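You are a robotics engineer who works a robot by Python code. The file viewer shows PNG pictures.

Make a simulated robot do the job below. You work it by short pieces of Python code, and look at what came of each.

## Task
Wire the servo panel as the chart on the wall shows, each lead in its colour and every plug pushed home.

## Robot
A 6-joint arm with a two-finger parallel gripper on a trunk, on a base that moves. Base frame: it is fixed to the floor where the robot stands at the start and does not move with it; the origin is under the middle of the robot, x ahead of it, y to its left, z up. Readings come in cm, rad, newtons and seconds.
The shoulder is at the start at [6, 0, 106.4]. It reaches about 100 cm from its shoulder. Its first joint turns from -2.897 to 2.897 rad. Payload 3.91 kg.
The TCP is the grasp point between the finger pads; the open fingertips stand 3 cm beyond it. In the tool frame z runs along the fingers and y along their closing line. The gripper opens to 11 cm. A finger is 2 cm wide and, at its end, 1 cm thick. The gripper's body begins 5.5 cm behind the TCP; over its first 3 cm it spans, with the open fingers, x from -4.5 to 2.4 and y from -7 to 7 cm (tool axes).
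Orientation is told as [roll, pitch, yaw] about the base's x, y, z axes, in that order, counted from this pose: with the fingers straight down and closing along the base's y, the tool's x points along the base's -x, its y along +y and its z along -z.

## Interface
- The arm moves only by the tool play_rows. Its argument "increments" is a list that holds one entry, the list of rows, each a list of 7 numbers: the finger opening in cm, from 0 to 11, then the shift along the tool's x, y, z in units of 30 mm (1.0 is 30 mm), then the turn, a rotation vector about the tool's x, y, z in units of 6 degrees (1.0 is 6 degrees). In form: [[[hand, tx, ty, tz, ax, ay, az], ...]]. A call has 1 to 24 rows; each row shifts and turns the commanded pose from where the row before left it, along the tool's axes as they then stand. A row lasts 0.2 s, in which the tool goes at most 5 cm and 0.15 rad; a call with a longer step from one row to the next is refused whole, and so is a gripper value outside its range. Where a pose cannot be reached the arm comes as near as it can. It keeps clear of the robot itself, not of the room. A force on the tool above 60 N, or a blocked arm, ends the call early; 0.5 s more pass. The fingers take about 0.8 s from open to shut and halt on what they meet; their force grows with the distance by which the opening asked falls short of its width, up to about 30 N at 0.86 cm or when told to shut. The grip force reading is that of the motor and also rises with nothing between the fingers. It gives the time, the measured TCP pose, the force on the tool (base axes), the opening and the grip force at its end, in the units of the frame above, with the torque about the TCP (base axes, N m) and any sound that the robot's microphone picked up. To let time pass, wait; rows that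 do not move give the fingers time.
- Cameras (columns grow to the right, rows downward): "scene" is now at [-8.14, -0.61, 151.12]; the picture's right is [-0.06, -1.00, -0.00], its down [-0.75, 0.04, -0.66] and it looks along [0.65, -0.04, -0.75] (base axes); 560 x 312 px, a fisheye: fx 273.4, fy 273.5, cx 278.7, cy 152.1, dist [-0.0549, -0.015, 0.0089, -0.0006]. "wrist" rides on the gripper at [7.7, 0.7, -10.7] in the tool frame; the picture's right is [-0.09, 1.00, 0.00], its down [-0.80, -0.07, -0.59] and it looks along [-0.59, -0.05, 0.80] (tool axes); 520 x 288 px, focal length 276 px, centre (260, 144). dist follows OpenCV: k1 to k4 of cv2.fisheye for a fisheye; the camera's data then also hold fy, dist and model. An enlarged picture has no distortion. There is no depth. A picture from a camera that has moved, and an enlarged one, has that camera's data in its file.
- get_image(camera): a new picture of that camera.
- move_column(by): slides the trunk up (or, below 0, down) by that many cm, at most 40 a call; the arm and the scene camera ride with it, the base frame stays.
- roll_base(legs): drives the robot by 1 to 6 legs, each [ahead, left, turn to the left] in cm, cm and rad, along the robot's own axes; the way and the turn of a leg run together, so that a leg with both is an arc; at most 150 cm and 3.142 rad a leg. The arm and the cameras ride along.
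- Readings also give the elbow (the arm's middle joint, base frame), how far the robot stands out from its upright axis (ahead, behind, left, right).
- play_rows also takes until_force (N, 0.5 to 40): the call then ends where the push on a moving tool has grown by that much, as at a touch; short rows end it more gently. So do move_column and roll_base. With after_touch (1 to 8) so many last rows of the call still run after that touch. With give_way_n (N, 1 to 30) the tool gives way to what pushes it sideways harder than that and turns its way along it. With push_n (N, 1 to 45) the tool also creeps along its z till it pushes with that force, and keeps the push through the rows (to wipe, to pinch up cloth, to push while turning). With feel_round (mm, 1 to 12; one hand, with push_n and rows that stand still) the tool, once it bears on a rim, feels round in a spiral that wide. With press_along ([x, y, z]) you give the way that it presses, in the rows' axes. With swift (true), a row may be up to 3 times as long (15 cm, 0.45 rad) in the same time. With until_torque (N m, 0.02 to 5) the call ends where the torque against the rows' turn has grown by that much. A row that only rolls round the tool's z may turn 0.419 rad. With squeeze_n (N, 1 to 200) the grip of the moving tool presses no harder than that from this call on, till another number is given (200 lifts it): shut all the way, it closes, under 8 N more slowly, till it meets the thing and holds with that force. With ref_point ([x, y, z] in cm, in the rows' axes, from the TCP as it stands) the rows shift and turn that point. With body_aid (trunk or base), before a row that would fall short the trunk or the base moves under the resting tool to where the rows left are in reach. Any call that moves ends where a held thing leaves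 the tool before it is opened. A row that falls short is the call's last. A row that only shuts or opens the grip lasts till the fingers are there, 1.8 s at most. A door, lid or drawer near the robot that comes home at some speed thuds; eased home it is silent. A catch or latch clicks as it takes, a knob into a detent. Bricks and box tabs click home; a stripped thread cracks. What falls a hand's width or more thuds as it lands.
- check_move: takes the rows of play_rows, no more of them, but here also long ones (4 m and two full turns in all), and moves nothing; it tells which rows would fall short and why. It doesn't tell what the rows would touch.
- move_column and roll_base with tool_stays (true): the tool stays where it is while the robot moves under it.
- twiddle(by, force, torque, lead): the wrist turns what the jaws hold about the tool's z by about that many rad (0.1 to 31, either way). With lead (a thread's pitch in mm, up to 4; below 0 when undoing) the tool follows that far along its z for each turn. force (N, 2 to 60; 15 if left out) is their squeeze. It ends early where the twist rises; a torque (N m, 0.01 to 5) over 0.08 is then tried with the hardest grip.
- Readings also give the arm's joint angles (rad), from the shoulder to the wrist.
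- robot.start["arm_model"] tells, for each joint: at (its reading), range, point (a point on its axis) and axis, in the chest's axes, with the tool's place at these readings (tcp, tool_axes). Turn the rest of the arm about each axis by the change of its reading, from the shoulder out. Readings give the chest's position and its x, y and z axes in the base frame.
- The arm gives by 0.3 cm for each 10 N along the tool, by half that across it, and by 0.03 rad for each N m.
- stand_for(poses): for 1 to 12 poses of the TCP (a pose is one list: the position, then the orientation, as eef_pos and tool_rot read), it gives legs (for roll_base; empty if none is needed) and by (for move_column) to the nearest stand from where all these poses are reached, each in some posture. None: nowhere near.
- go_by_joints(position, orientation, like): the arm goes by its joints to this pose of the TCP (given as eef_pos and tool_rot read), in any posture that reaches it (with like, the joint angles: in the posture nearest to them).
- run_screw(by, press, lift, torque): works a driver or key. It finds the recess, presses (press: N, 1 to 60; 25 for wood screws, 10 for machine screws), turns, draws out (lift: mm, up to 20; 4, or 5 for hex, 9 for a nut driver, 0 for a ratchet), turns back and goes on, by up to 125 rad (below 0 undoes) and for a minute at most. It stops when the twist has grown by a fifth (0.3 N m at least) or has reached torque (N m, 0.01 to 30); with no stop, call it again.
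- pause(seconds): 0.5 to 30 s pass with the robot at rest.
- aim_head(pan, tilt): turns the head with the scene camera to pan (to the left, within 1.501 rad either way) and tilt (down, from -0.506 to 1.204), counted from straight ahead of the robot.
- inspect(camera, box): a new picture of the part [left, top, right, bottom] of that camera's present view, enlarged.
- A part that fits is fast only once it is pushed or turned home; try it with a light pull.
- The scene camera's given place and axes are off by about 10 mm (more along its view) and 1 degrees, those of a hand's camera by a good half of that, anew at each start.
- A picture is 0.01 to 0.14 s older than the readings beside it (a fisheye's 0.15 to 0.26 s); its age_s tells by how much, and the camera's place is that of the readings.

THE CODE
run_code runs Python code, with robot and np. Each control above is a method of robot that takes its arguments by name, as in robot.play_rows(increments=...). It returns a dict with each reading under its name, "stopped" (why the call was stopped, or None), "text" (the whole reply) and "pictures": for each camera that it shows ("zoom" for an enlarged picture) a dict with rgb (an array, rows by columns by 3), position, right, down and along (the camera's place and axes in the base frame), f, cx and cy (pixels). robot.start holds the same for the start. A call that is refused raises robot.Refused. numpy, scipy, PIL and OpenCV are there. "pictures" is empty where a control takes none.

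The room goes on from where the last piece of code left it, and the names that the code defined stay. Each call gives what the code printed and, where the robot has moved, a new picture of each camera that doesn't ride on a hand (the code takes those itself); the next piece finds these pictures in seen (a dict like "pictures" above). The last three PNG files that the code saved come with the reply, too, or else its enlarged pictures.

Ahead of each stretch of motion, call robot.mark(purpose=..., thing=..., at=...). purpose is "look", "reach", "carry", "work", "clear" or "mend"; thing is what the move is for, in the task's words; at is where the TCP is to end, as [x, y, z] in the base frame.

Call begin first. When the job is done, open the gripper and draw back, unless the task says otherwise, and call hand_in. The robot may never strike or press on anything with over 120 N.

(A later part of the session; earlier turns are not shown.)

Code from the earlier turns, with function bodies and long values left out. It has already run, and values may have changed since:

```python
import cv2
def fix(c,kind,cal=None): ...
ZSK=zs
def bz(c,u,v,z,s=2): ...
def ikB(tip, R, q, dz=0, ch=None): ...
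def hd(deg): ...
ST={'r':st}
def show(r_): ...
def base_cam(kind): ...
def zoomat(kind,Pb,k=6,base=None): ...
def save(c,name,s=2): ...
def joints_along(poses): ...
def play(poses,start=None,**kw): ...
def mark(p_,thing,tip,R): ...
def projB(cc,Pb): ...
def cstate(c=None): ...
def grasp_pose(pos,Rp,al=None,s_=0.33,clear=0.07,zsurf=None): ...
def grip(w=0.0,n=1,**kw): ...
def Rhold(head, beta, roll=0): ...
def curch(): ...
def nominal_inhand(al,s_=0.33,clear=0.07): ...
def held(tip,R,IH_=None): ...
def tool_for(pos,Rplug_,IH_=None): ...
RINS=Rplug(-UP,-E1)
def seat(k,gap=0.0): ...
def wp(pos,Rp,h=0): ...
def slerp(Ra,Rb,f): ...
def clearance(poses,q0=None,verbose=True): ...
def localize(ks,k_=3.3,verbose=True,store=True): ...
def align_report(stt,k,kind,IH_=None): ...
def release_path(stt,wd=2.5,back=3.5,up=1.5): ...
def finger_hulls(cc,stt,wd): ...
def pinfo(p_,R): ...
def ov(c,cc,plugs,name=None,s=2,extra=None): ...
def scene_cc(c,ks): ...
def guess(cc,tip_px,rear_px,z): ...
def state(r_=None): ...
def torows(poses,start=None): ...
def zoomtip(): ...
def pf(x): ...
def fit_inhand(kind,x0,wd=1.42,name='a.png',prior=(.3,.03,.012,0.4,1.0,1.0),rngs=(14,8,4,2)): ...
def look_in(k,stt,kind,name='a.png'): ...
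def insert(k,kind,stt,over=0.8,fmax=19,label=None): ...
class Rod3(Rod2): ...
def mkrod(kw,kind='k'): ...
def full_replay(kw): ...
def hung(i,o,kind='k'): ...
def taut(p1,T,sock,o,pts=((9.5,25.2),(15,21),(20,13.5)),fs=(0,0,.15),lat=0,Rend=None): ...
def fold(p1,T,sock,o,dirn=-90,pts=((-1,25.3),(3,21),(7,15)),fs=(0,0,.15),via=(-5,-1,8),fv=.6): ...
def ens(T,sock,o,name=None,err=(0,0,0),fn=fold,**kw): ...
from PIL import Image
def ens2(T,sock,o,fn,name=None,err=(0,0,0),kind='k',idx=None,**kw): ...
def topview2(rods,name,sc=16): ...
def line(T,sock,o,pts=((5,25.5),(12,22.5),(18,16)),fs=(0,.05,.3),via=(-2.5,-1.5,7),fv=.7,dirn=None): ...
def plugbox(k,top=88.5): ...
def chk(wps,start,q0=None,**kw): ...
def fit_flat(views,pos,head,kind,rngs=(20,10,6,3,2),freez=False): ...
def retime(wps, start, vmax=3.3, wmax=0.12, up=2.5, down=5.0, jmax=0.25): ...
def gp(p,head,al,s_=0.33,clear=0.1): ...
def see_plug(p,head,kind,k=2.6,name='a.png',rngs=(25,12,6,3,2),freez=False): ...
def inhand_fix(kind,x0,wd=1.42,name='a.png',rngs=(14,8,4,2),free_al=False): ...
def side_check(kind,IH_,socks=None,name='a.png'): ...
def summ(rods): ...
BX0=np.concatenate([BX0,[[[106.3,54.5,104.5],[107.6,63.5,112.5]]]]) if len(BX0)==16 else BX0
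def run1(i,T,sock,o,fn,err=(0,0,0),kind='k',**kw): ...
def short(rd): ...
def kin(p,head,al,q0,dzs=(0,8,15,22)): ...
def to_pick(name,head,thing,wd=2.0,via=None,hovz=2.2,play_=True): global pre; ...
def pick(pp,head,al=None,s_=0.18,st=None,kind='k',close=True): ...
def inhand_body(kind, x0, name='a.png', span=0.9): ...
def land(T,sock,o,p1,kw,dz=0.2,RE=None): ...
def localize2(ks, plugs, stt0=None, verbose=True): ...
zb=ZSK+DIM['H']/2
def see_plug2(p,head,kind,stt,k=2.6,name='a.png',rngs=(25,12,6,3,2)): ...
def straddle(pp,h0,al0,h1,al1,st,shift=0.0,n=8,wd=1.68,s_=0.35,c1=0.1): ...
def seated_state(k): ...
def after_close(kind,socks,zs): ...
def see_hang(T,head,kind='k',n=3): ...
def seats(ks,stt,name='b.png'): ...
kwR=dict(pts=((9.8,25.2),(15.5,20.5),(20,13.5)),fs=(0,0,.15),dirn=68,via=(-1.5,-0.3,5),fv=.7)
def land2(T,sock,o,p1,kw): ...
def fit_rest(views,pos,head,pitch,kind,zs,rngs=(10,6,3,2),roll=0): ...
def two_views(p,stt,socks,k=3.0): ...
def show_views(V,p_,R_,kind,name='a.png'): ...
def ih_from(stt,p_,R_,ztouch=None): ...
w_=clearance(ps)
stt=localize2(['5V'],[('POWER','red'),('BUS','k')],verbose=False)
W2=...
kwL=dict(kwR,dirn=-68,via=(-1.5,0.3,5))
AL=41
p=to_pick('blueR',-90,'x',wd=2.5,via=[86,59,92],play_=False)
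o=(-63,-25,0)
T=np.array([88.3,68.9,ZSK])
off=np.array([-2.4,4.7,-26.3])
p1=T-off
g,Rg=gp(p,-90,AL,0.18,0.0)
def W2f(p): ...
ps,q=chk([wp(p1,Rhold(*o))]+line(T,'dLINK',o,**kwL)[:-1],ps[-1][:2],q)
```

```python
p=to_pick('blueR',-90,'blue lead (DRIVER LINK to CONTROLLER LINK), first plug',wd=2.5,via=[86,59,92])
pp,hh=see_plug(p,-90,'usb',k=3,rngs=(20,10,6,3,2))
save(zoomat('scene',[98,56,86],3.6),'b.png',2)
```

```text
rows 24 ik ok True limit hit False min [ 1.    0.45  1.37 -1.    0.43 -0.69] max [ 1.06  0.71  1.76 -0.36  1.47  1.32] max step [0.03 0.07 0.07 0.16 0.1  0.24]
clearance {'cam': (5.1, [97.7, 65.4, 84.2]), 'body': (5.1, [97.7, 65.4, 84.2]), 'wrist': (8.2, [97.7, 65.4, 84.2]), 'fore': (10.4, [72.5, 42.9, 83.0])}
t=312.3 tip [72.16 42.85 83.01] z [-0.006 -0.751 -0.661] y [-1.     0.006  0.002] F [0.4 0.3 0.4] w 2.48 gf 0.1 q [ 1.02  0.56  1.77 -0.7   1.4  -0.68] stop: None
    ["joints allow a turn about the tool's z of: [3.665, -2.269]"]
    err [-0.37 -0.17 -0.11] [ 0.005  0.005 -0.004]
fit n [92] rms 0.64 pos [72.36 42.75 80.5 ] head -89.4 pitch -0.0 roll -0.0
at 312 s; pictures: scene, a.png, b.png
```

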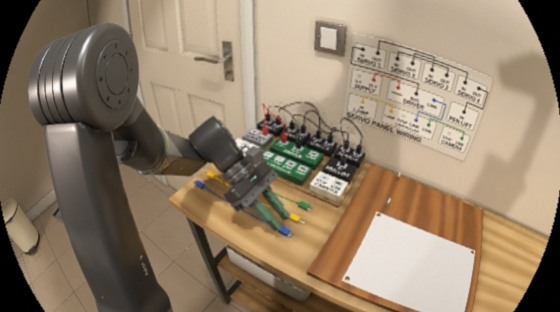

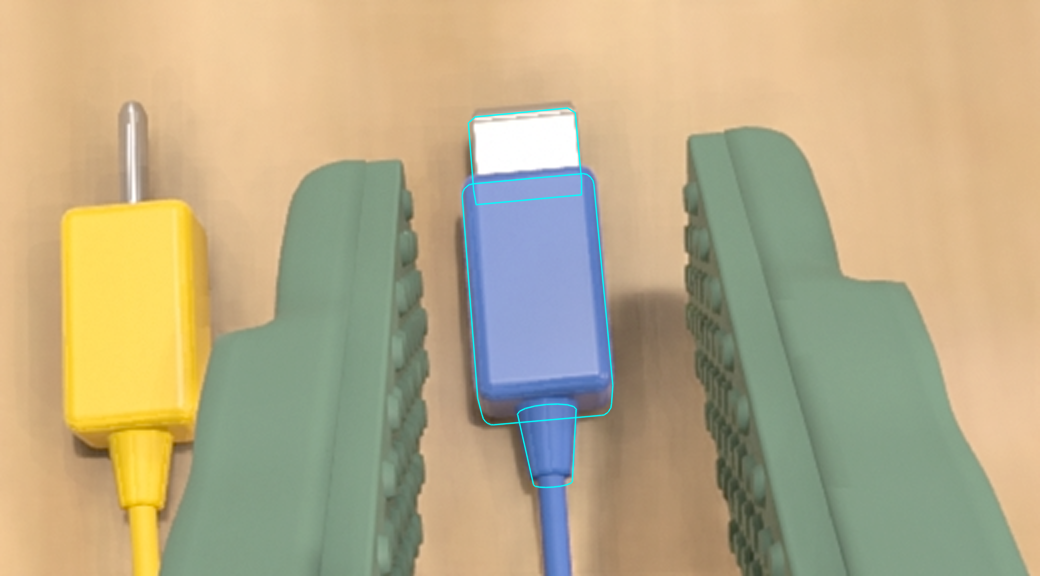

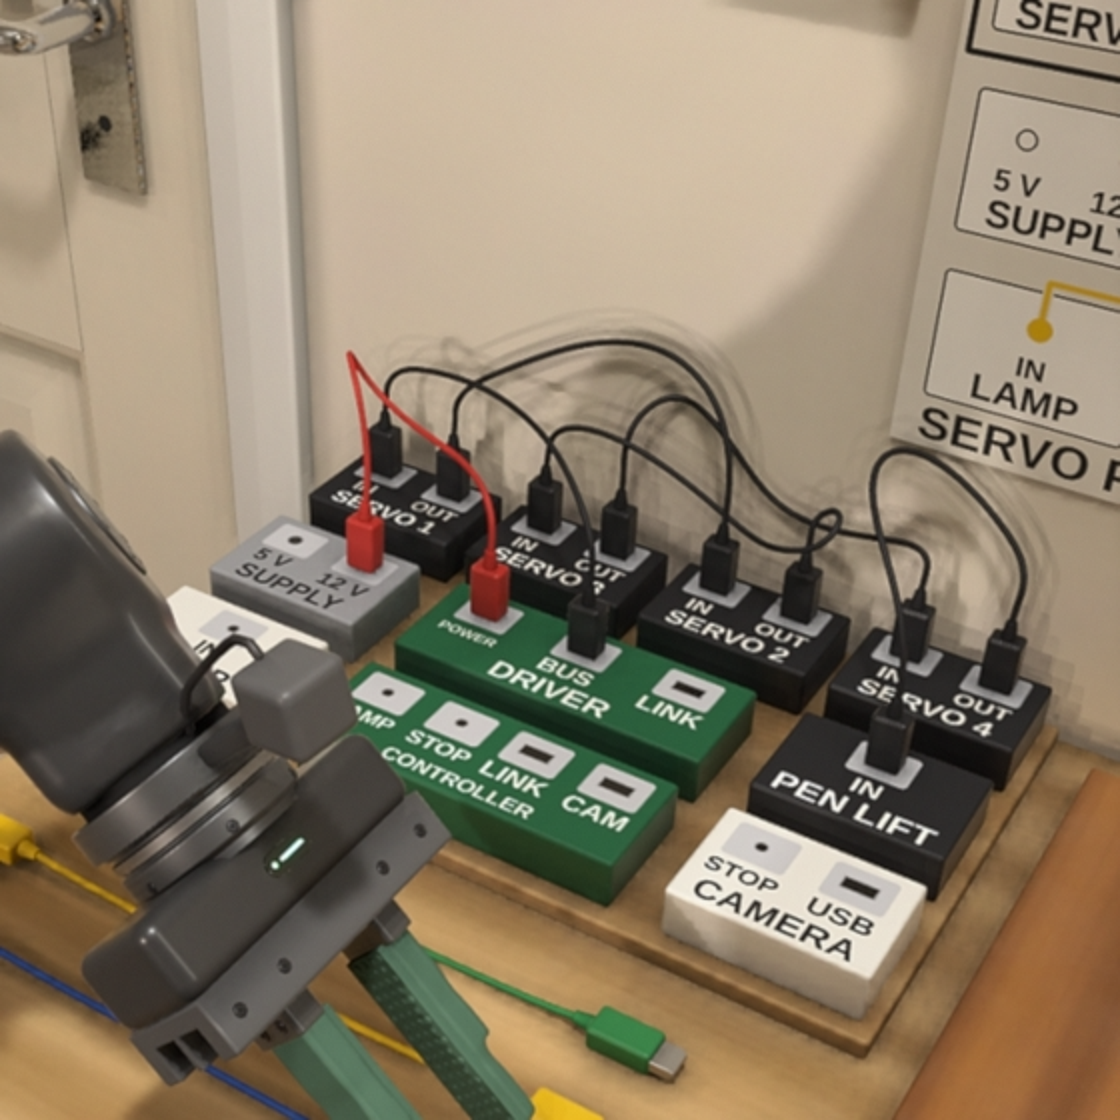

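```python
ok=pick(pp+0.07*hd(hh),-89.7,s_=0.2,st=cstate(ST['view'][0]))
if ok: IH=inhand_body('usb',nominal_inhand(AL,0.2,0.0))
```

```text
rows 10 ik ok True limit hit False min [ 1.02  0.56  1.77 -0.73  1.34 -0.68] max [ 1.03  0.6   1.8  -0.7   1.4  -0.64] max step [0.   0.01 0.01 0.01 0.01 0.01]
clearance {'cam': (13.9, [72.4, 42.5, 80.4]), 'body': (3.9, [72.4, 42.5, 80.4]), 'wrist': (6.9, [72.4, 42.5, 80.4]), 'fore': (7.9, [72.4, 42.5, 80.4])}
t=314.7 tip [72.51 42.55 80.82] z [ 0.001 -0.755 -0.655] y [-1.    -0.001  0.001] F [0.3 0.1 0.5] w 2.48 gf 0.0 q [ 1.03  0.6   1.79 -0.73  1.35 -0.65] stop: stopped in row 9: the force on the tool changed by as much as was asked; the commanded pose now lies on the row's line, as far along as the tool got
    ["joints allow a turn about the tool's z of: [3.665, -2.269]", "stopped in row 9: the force on the tool changed by as much as was asked; the commanded pose now lies on the row's line, as far along as the tool got"]
    err [ 0.06 -0.06  0.35] [-0.001  0.002 -0.001]
    height over plan -0.01
t=315.5 tip [72.51 42.61 80.82] z [ 0.003 -0.756 -0.655] y [-1.    -0.004  0.   ] F [-0.  -0.8  0.7] w 1.38 gf 29.8 q [ 1.03  0.6   1.79 -0.73  1.36 -0.65] stop: None
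    ['mean force: [0.05, -0.43, 0.63]', "joints allow a turn about the tool's z of: [3.665, -2.269]"]
in hand [-0.25  0.    3.07 41.    0.    0.  ] slid 0.09 score 152 finger corner behind face by 0.51
at 316 s; pictures: scene, a.png
```

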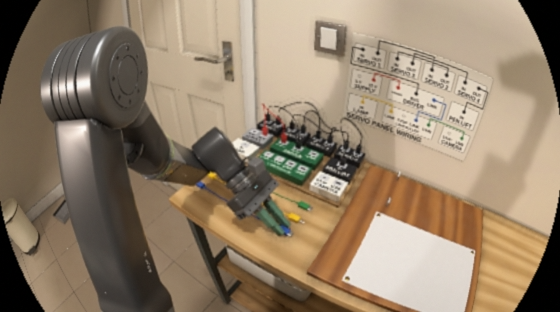

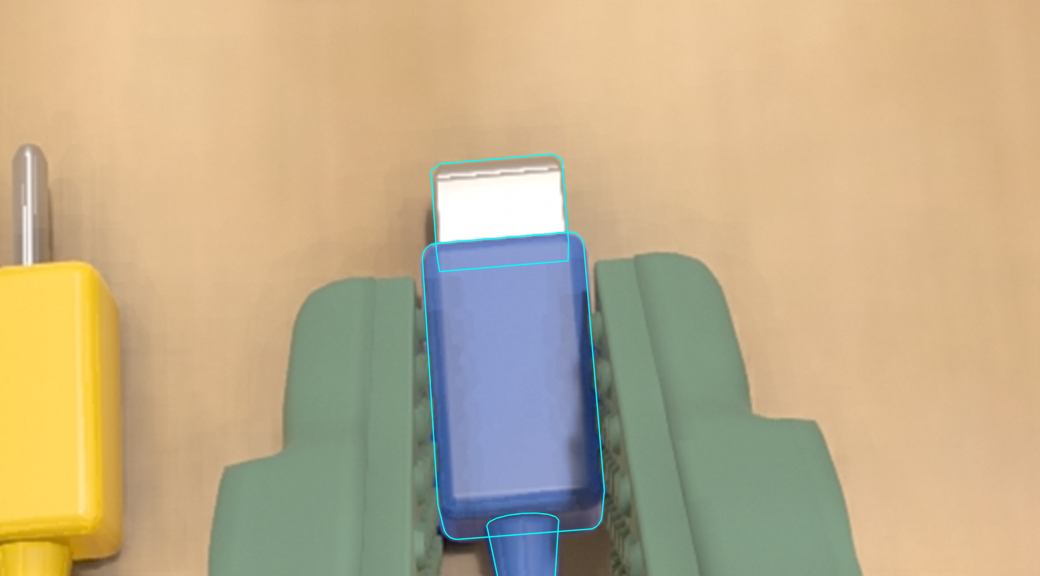

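```python
st=state(); p0=held(*st)[0]
ps=retime(W2f(p0),st); assert joints_along(ps); clearance(ps)
mark('carry','blue lead (DRIVER LINK to CONTROLLER LINK), first plug',*tool_for(seat('dLINK')+[0,0,2],RINS))
r=play(ps,st); show(robot.pause(seconds=3.0))
see_hang(T,117,'usb')
```

```text
rows 20 ik ok True limit hit False min [ 0.63  0.49  0.74 -1.28  1.36 -1.49] max [ 1.03  0.83  1.79 -0.72  1.92 -0.65] max step [0.05 0.06 0.11 0.07 0.09 0.08]
clearance {'cam': (15.1, [72.7, 42.6, 81.6]), 'body': (5.0, [72.7, 42.6, 81.6]), 'wrist': (8.0, [72.7, 42.6, 81.6]), 'fore': (8.9, [72.7, 42.6, 81.6])}
t=320.0 tip [ 90.44  64.33 111.92] z [ 0.441 -0.854 -0.274] y [-0.889 -0.458 -0.004] F [-0.2 -0.1  0. ] w 1.38 gf 30.2 q [ 0.81  0.82  0.76 -1.28  1.83 -1.48] stop: None
    ["joints allow a turn about the tool's z of: [4.363, -1.396]"]
    err [-0.18 -0.   -0.05] [-0.001 -0.004  0.005]
t=323.8 tip [ 90.44  64.34 111.92] z [ 0.443 -0.854 -0.274] y [-0.888 -0.46  -0.004] F [ 0.4 -0.1  0.2] w 1.38 gf 30.0 q [ 0.81  0.82  0.76 -1.28  1.83 -1.48] stop: None
    ['mean force: [-0.05, -0.15, -0.24]']
at 324 s; pictures: scene, a.png
```

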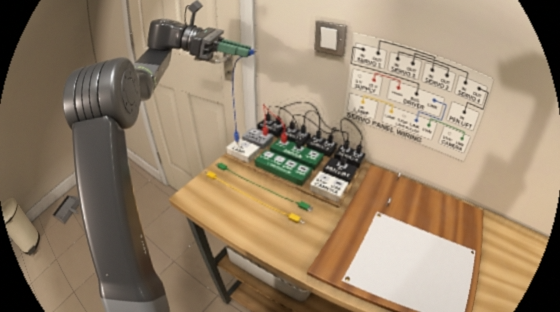

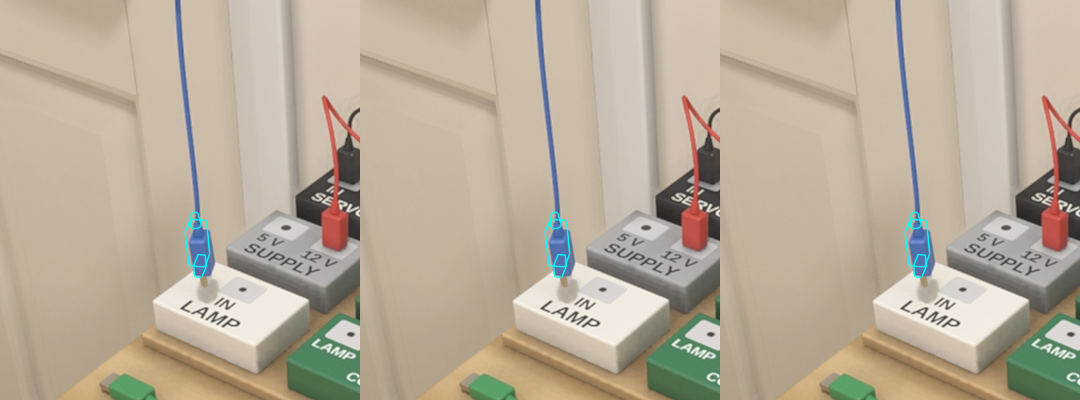

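```python
c=zoomat('scene',T+[0,0,5],6); cc=scene_cc(c,['lampIN','5V','cLAMP'])
im=c['rgb'].astype(int); m=((im[...,2]-im[...,0]>35)&(im[...,2]>90)).astype(np.uint8)
mo=cv2.morphologyEx(m,cv2.MORPH_OPEN,np.ones((13,13),np.uint8)); ys,xs=np.nonzero(mo); u,v=xs.mean()+.5,ys.mean()+.5; print(u,v,len(xs))
for z in (86.3,86.7,87.1,87.5): 
    P_=bz(cc,u,v,z,1); print(z,P_.round(2),'behind',((P_-held(*state())[0])@hd(-63)).round(2),'side',((P_-held(*state())[0])@hd(27)).round(2))
Image.fromarray(np.hstack([c['rgb'],np.dstack([mo*255]*3)])).save('a.png')
```

```text
scene shift [-1.9 -0.8] 3
302.99925925925925 313.09407407407406 1350
86.3 [89.03 69.32 86.3 ] behind -5.23 side 0.99
86.7 [88.6  68.91 86.7 ] behind -5.06 side 0.42
87.1 [88.17 68.51 87.1 ] behind -4.9 side -0.15
87.5 [87.73 68.1  87.5 ] behind -4.73 side -0.71
at 324 s; pictures: a.png
```

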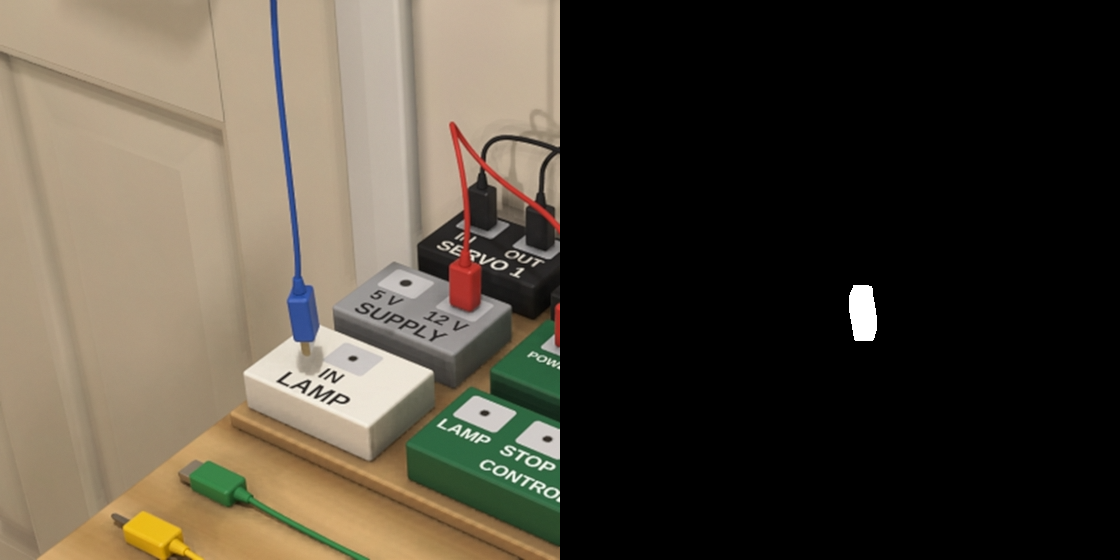

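```python
r=land2(T+[-0.15,0,0.2],'dLINK',o,p1+[-0.15,0.15,0.4],kwL)
stt=localize2(['dLINK'],[('BUS','k'),('pen','k'),('POWER','red')])
align_report(stt,'dLINK','usb'); look_in('dLINK',stt,'usb'); save(base_cam('wrist'),'w.png')
save(zoomat('scene',[93,60,84],4),'b.png',2)
```

```text
rows 30 ik ok True limit hit False min [ 0.81  0.55  0.76 -1.28  0.41 -1.48] max [ 1.32  0.83  1.48 -0.38  1.83  0.58] max step [0.03 0.02 0.06 0.06 0.1  0.11]
clearance {'cam': (8.0, [97.4, 48.6, 86.4]), 'body': (7.9, [95.7, 49.3, 93.0]), 'wrist': (10.9, [95.7, 49.5, 93.7]), 'fore': (13.8, [95.5, 50.4, 97.7])}
t=330.5 tip [97.2  48.76 86.34] z [ 0.658  0.003 -0.753] y [0.    1.    0.005] F [-0.3  0.6  0. ] w 1.38 gf 30.4 q [ 1.31  0.58  1.49 -0.44  0.4   0.6 ] stop: None
    ["joints allow a turn about the tool's z of: [2.443, -3.665]"]
    err [-0.14  0.11 -0.16] [0.004 0.003 0.003]
   plug BUS [-0.002 -0.013 -0.005]
   plug pen [-0.001  0.007 -0.009]
   plug POWER [-0.006 -0.044 -0.018]
   n 1 3 shift [-0.035 -0.184  0.028] [0.2 0.  1.3] sd [0.026 0.013 0.018] res [-0.3 -0.  -0.2  0.   0.3  0.   0.4  0.2]
tip - socket [-0.143  0.106  0.849] axis [-0.003  0.004 -1.   ] w [ 0.004 -1.    -0.004]
at 331 s; pictures: scene, a.png, w.png, b.png
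```

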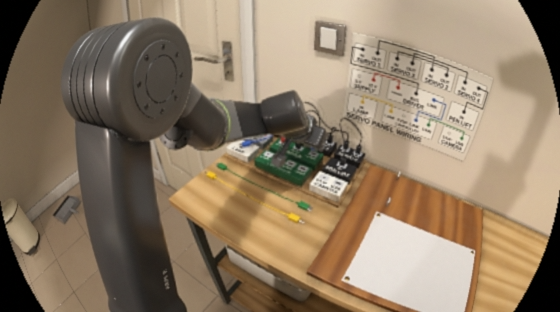

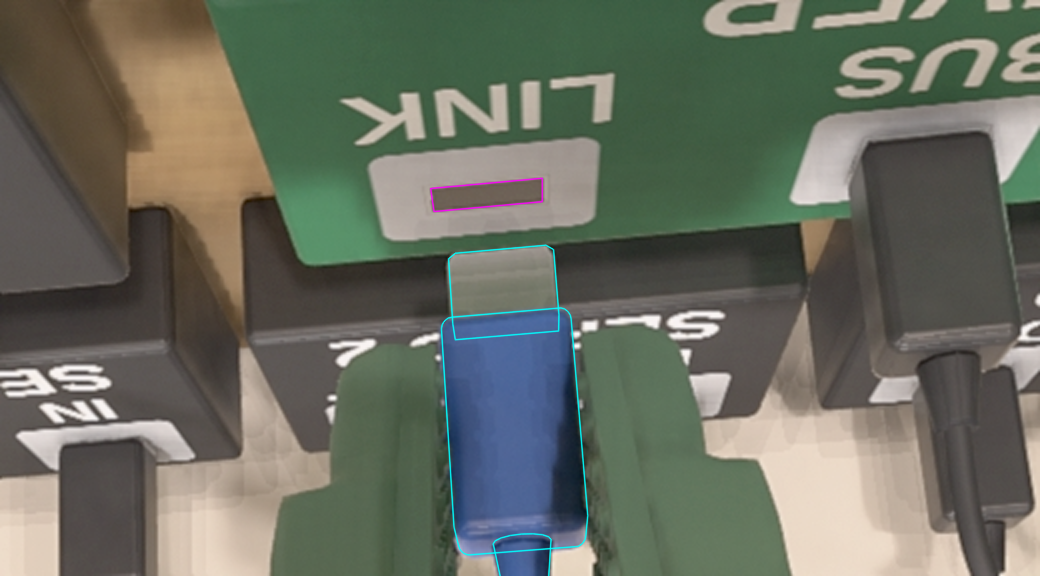

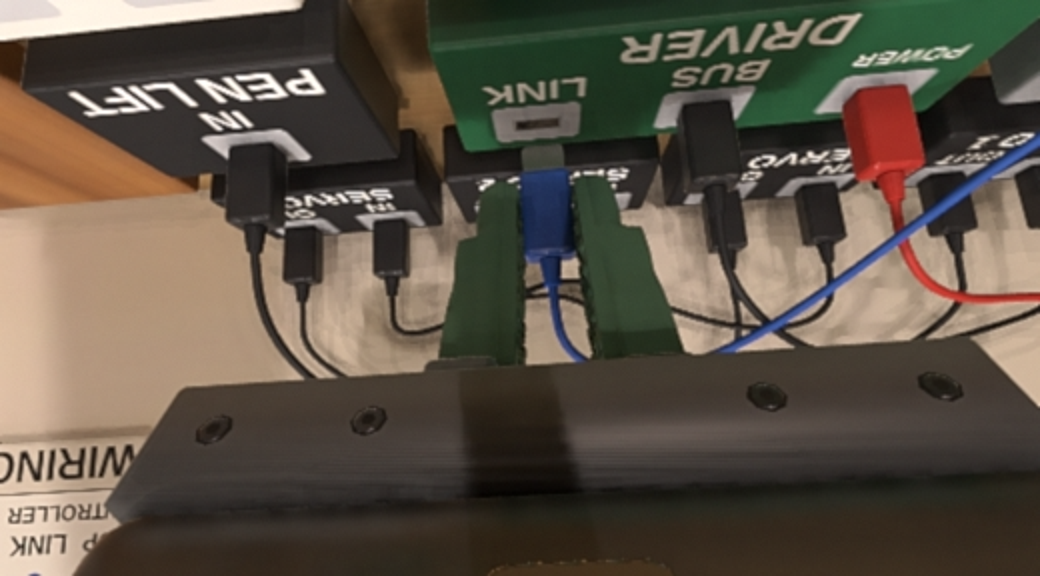

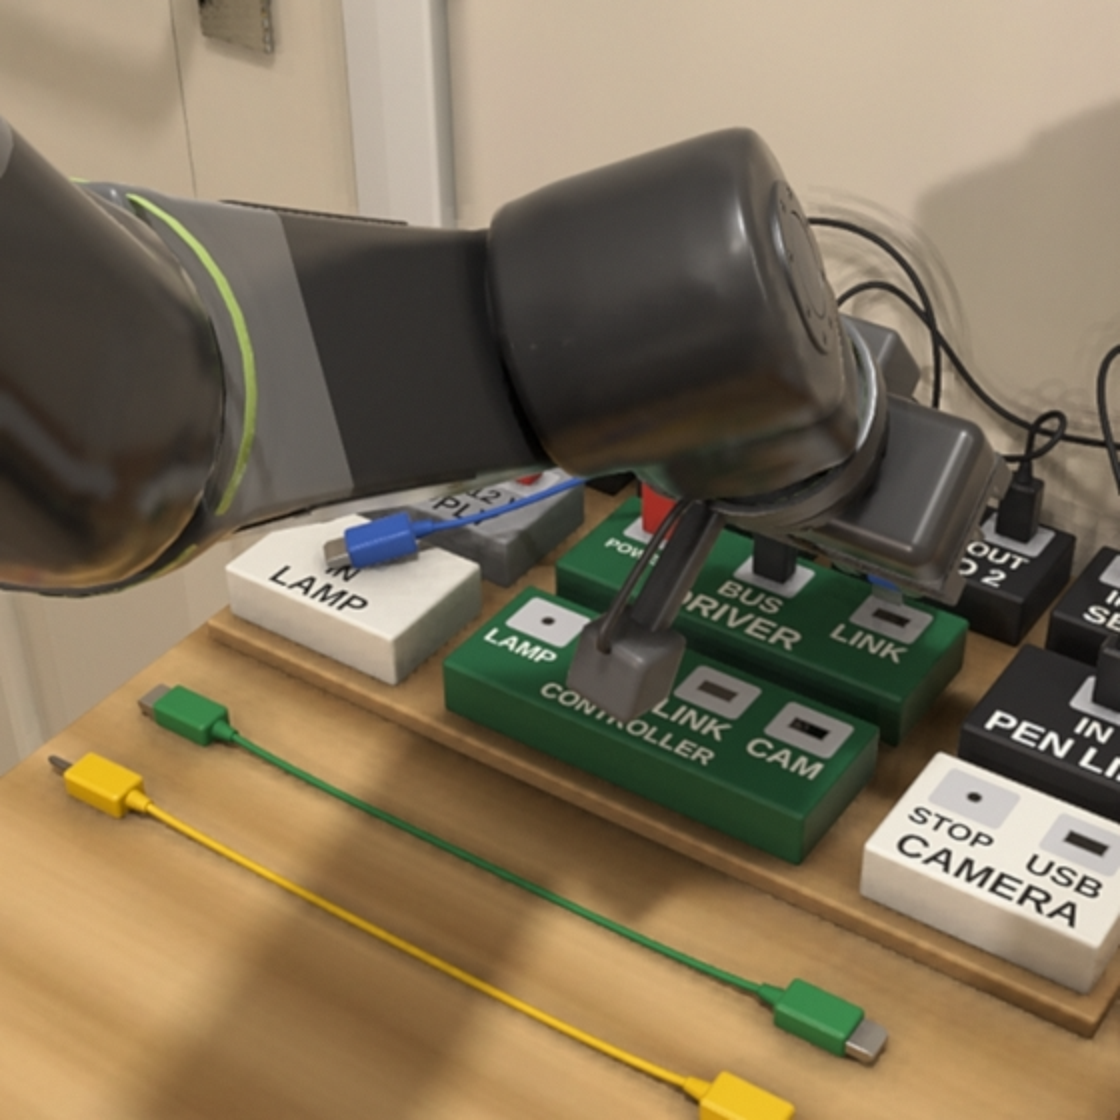

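```python
r=insert('dLINK','usb',stt,label='blue lead, plug into DRIVER LINK')
stt=seated_state('dLINK'); print(stt[0].round(2),state()[0].round(2)); look_in('dLINK',stt,'usb'); STT_DONE=stt
c=zoomat('scene',[90.5,65,84],6); cc=scene_cc(c,['cLAMP','cLINK','cCAM'])
pL,RL,an=fit_rest([(c,cc,[],1)],[90.4,67,zb],132,3,'usb',ZSK,rngs=(14,8,4,2))
ov(c,cc,[(pL,RL,'usb')],'b.png')
```

```text
tip - socket [-0.143  0.106  0.849] axis [-0.003  0.004 -1.   ] w [ 0.004 -1.    -0.004]
t=333.7 tip [97.34 48.75 84.6 ] z [ 0.659 -0.001 -0.752] y [0.005 1.    0.003] F [0.2 1.6 1.8] w 1.38 gf 30.0 q [ 1.32  0.61  1.52 -0.5   0.35  0.67] stop: None
    ["joints allow a turn about the tool's z of: [2.269, -3.665]", 'heard: snap']
[97.4  48.64 84.48] [97.43 48.63 84.51]
scene shift [-0.7  0.1] 2
fit n [24] rms 0.19 pos [90.26 67.27 84.27] head 134.4 pitch 2.5 roll -54.0
at 334 s; pictures: scene, a.png, b.png
```

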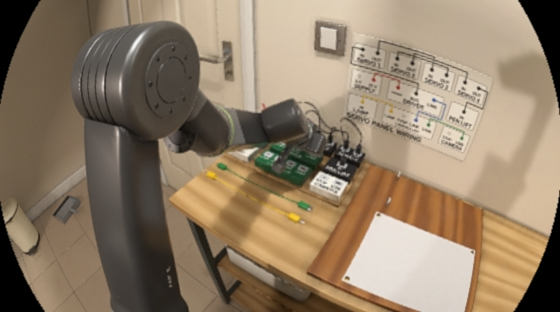

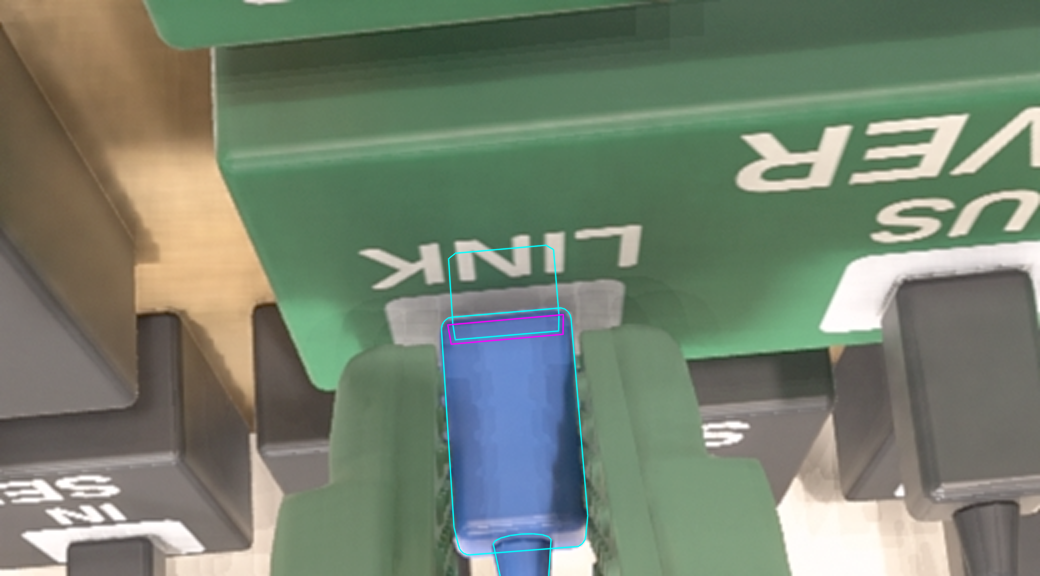

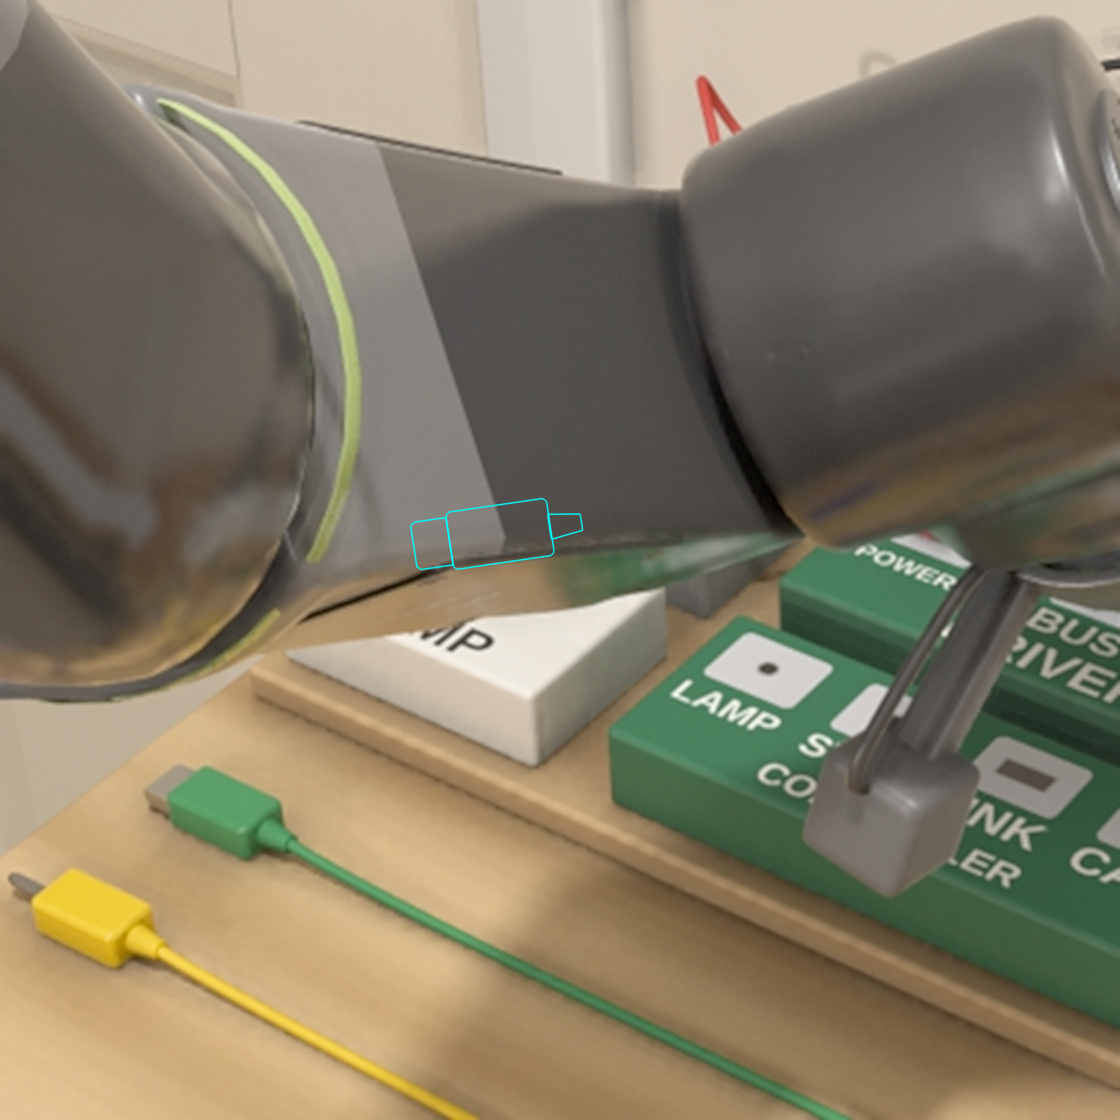

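```python
c=zoomat('scene',[93,60,84],4); cc=fix(c,'s'); cc['cx']-=1.2; cc['cy']-=0.6
pL,RL=guess(cc,(328,555),(415,535),zb+0.05); hL=np.degrees(np.arctan2(RL[1,0],RL[0,0])); print(pL,hL)
pre,w1=release_path(STT_DONE); ST['hand']=2.5
tS,RS=grasp_pose(pL,Rhold(hL-3,4),42,0.2,0.0)
W=[w1,(np.array([89,54.5,91.5]),slerp(STT_DONE[1],RS,.4),2.5),(tS+[-0.5,-2.2,5],slerp(STT_DONE[1],RS,.92),2.5),(tS+[0,-0.1,2.3],RS,2.5)]
ps=pre+retime(W,pre[-1][:2],vmax=3.4,wmax=0.125,up=2,down=3.5)
assert joints_along(ps); w_=clearance(ps); assert min(v[0] for v in w_.values())>1.2
mark('reach','blue lead (DRIVER LINK to CONTROLLER LINK), second plug',tS,RS)
r=play(ps,STT_DONE)
stt=localize(['5V','lampIN','cLAMP'])
save(base_cam('wrist'),'w.png')
c=zoomat('scene',[90.5,65,84],6); save(c,'b.png',2)
```

```text
[90.326 66.762 83.923] 145.61267558374962
rows 21 ik ok True limit hit True min [ 1.25  0.46  0.38 -0.5   0.35  0.51] max [1.32 1.09 1.52 0.69 2.08 1.15] max step [0.02 0.07 0.1  0.12 0.18 0.1 ]
Traceback (most recent call last):
  File "code185", line 7, in <module>
    assert joints_along(ps); w_=clearance(ps); assert min(v[0] for v in w_.values())>1.2
           ~~~~~~~~~~~~^^^^
AssertionError
at 334 s; pictures: 1004_zoom.png
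```

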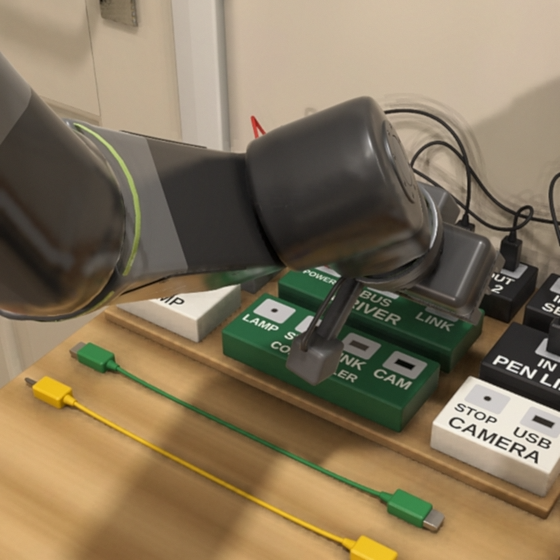

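```python
tS,RS=gp(np.r_[pL[:2]+[-0.1,0.1],zb],131,52,0.2,0.0)
W=[w1,(np.array([89,54.5,91.5]),slerp(STT_DONE[1],RS,.4),2.5),(tS+[-0.5,-2.2,5],slerp(STT_DONE[1],RS,.92),2.5),(tS+[0,-0.1,2.4],RS,2.5)]
ps=pre+retime(W,pre[-1][:2],vmax=3.4,wmax=0.125,up=2,down=3.5)
assert joints_along(ps); w_=clearance(ps); assert min(v[0] for v in w_.values())>1.2
mark('reach','blue lead (DRIVER LINK to CONTROLLER LINK), second plug',tS,RS)
r=play(ps,STT_DONE)
stt=localize(['5V','lampIN','cLAMP'])
save(base_cam('wrist'),'w.png')
c=zoomat('scene',[90.5,65,84],6); save(c,'b.png',2)
```

```text
rows 20 ik ok True limit hit False min [ 1.24  0.46  0.58 -0.5   0.35  0.56] max [1.32 0.97 1.52 0.62 1.85 1.23] max step [0.02 0.07 0.09 0.11 0.17 0.09]
clearance {'cam': (6.1, [97.4, 48.6, 84.2]), 'body': (5.7, [97.4, 48.6, 84.2]), 'wrist': (2.1, [90.1, 66.9, 86.4]), 'fore': (4.0, [90.1, 66.9, 86.4])}
t=338.2 tip [90.18 66.98 86.41] z [-0.401  0.47  -0.786] y [0.758 0.652 0.002] F [-0.3  0.6  0.9] w 2.49 gf 0.1 q [1.28 0.97 0.58 0.62 1.84 1.24] stop: None
    ["joints allow a turn about the tool's z of: [1.745, -4.189]"]
    err [ 0.07 -0.04 -0.02] [ 0.003 -0.001 -0.003]
   5V [ 5.  -7.1] 1.3 
   lampIN [19.8 -1.6] 5.36 REJ
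   cLAMP [12.4 33.9] 1.26 REJ
   shift [ 0.011 -0.165 -0.02 ] [-0.2  0.1 -0.5] sd [0.041 0.04  0.117] res [-0.   0.1]
at 338 s; pictures: scene, w.png, b.png
```

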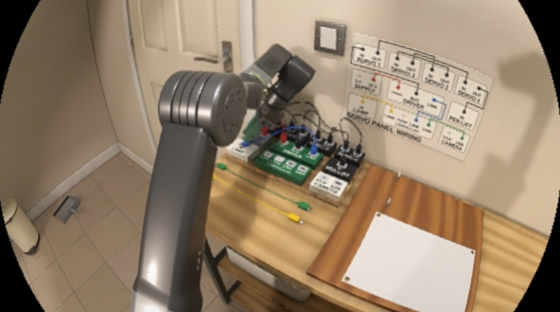

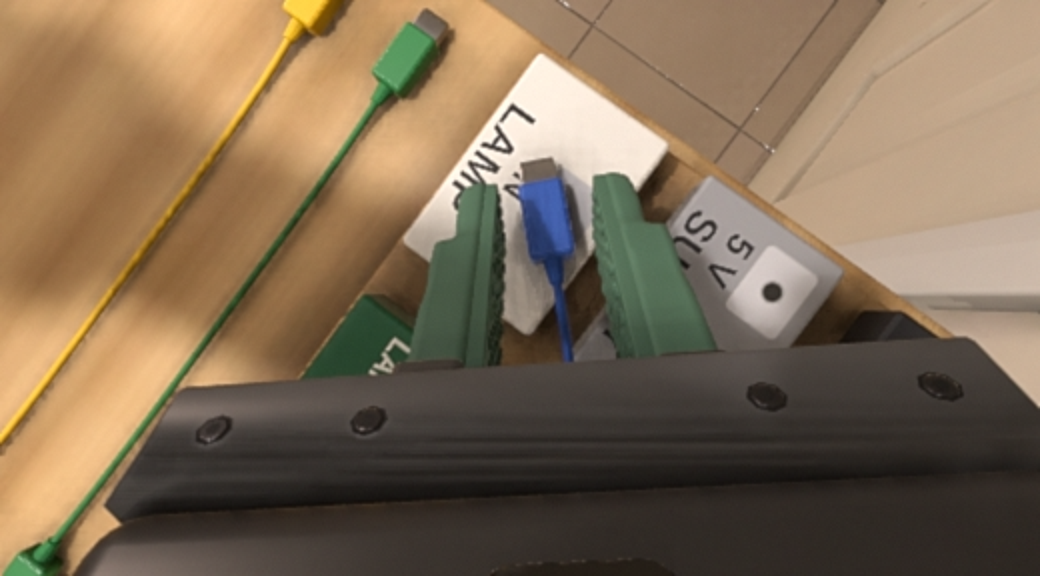

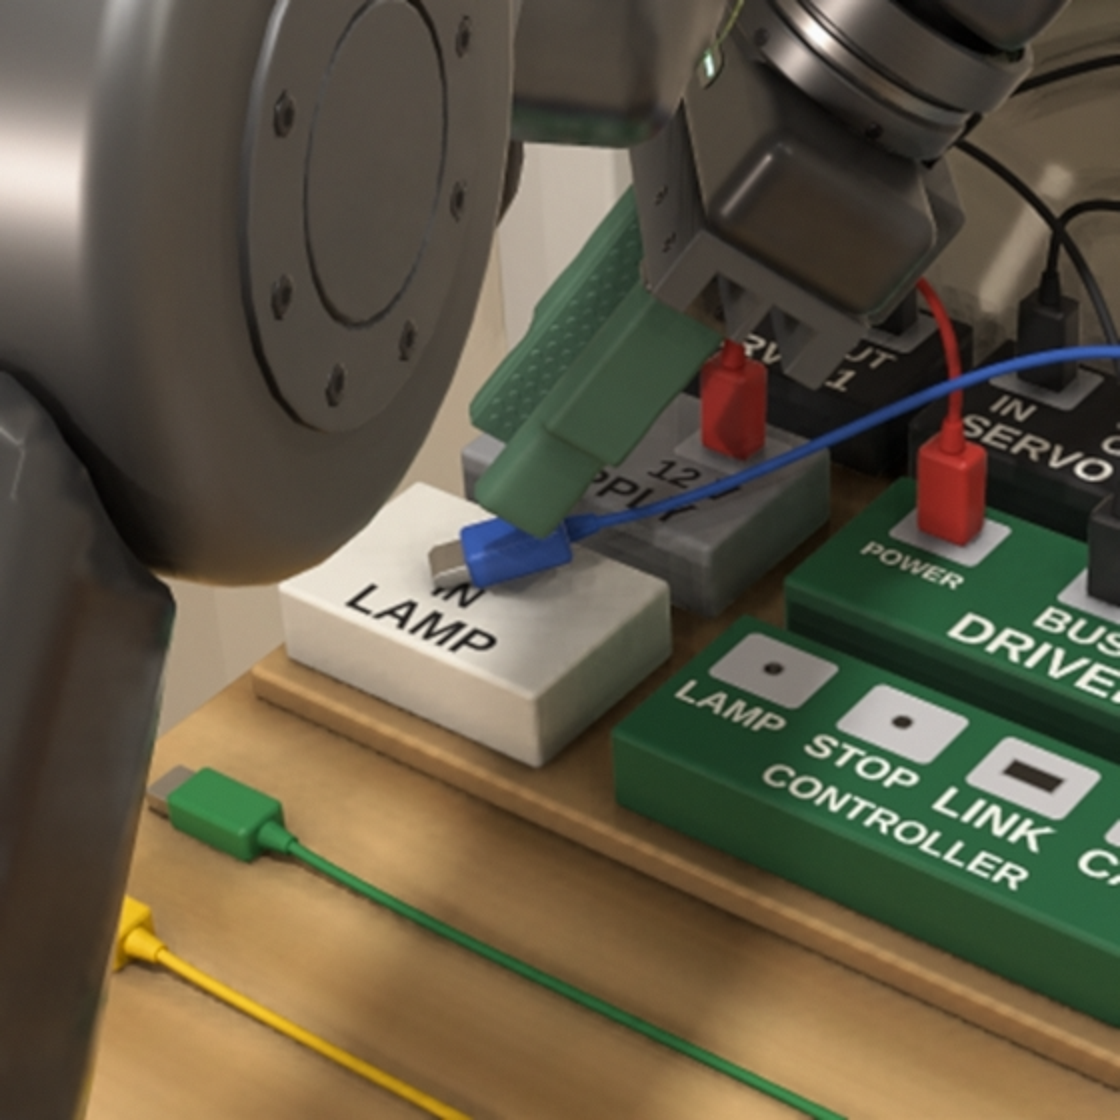

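```python
V=two_views(np.array([90.3,66.8,84]),stt,['cLAMP','cSTOP','cLINK'])
p_,R_,an=fit_rest(V,[90.3,66.8,84],136,7,'usb',ZSK,rngs=(14,8,5,3,2)); show_views(V,p_,R_,'usb')
for head,al in [(136,52),(134,50),(132,48),(130,47)]: kin(np.r_[p_[:2],zb],head,al,[1.2,1.03,0.84,0.69,1.59,1.1],dzs=(0,))
```

```text
scene shift [-1.9 -1. ] 2
fit n [90, 45] rms 0.25 pos [90.22 66.82 84.1 ] head 136.2 pitch 11.1 roll -0.0
[90.2 66.8] 136 52 [0.56 0.6  1.87] 1.6
[90.2 66.8] 134 50 [0.57 0.63 1.87] 1.7
[90.2 66.8] 132 48 [0.58 0.67 1.86] 1.9
[90.2 66.8] 130 47 [0.6  0.69 1.84] 2.2
at 338 s; pictures: a.png
```

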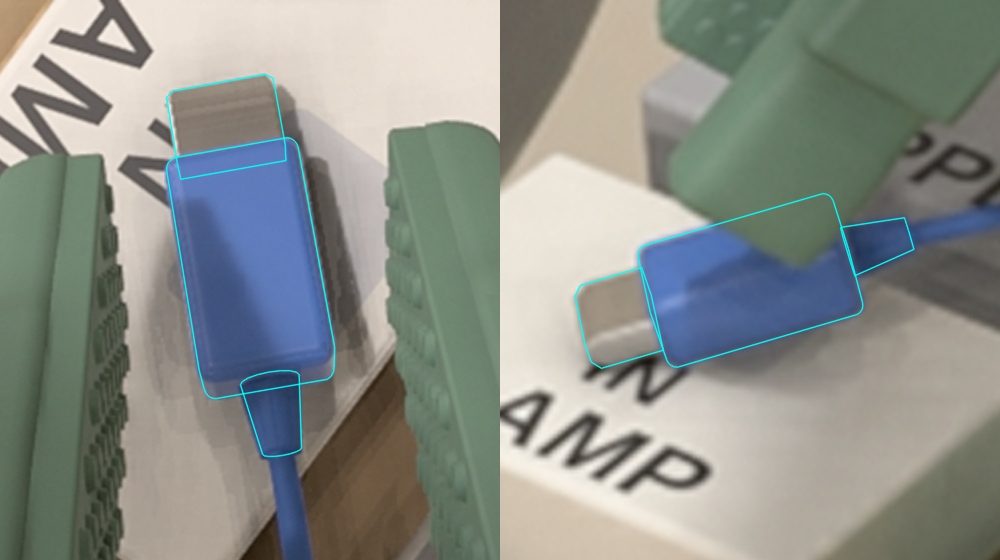

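```python
ok=pick(np.r_[p_[:2],zb],135.8,al=52,s_=0.15,st=stt,close=False)
stt=localize(['5V'],verbose=True)
V=two_views(p_,stt,['cLAMP','cSTOP','cLINK'])
p4,R4,an4=fit_rest(V,p_,an[0],an[1],'usb',ZSK,rngs=(8,5,3,2)); show_views(V,p4,R4,'usb')
x0=ih_from(stt,p4,R4,ZSK)
```

```text
rows 10 ik ok True limit hit False min [1.28 0.97 0.54 0.6  1.84 1.15] max [1.28 1.02 0.58 0.62 1.89 1.24] max step [0.   0.02 0.02 0.01 0.02 0.03]
clearance {'cam': (12.1, [90.2, 66.9, 85.8]), 'body': (5.5, [90.1, 66.9, 83.6]), 'wrist': (1.3, [90.1, 66.9, 84.9]), 'fore': (3.0, [90.1, 66.9, 83.8])}
t=340.5 tip [90.17 66.91 84.08] z [-0.441  0.432 -0.787] y [0.699 0.715 0.001] F [-0.2 -0.1  1.1] w 2.49 gf 0.0 q [1.27 1.01 0.56 0.6  1.87 1.16] stop: stopped in row 9: the force on the tool changed by as much as was asked; the commanded pose now lies on the row's line, as far along as the tool got
    ["joints allow a turn about the tool's z of: [1.745, -4.014]", "stopped in row 9: the force on the tool changed by as much as was asked; the commanded pose now lies on the row's line, as far along as the tool got"]
    err [0.   0.08 0.42] [0.003 0.003 0.001]
    height over plan 0.06
   5V [ 10.5 -11.1] 1.34 
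   shift [ 0.004 -0.256 -0.028] [-0.1  0.1 -0.5] sd [0.042 0.041 0.118] res [-0.   0.1]
scene shift [-1.9 -0.9] 2
fit n [96, 27] rms 0.25 pos [90.22 66.83 84.13] head 136.2 pitch 12.6 roll 0.8
alpha 39.2 s 0.14 clear -0.38
at 340 s; pictures: scene, a.png
```

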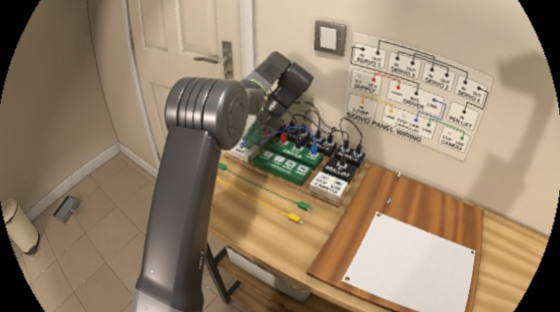

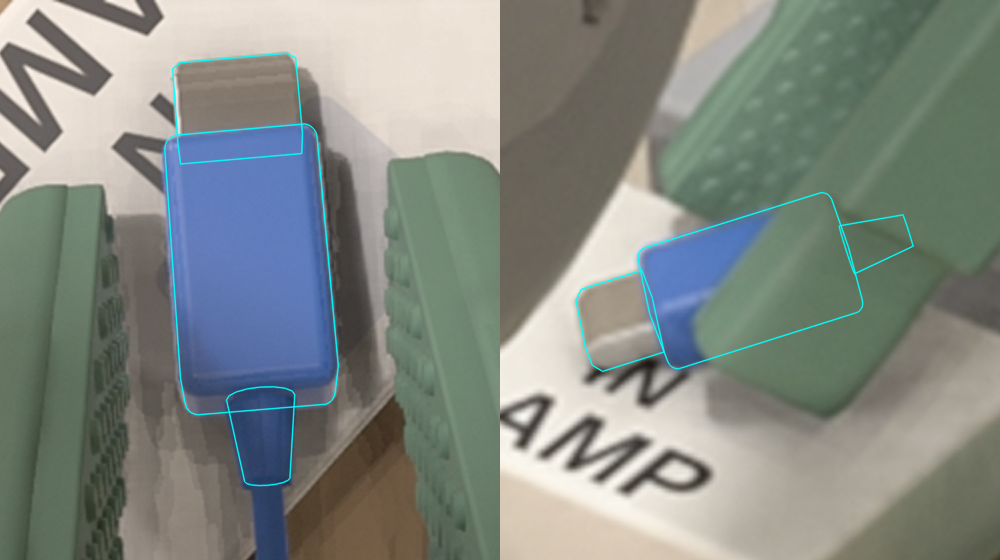

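```python
x0=ih_from(stt,np.r_[p4[:2],84.11],Rhold(136.2,11.6),ZSK)
grip(0.0)
IH=inhand_body('usb',x0,'b.png',span=0.5)
c=zoomat('scene',p4,6); cs=scene_cc(c,['cLAMP','cSTOP','cLINK'])
im=ov(c,cs,[(np.r_[p4[:2],84.11],Rhold(136.2,11.6),'usb')],None,5); u,v=(projB(cs,p4)[0]*5).astype(int); Image.fromarray(im[v-250:v+250,u-300:u+300]).save('a.png')
```

```text
alpha 40.2 s 0.13 clear -0.34
t=341.0 tip [90.15 66.95 84.06] z [-0.441  0.432 -0.787] y [0.699 0.715 0.001] F [0.9 0.7 2.2] w 1.38 gf 30.0 q [1.27 1.01 0.56 0.6  1.87 1.16] stop: None
    ['mean force: [0.65, -0.04, 1.1]', "joints allow a turn about the tool's z of: [1.745, -4.014]"]
in hand [-0.02  0.    2.83 40.18  0.    0.  ] slid -0.02 score 61 finger corner behind face by 0.48
scene shift [-1.8 -0.8] 2
at 341 s; pictures: scene, b.png, a.png
```

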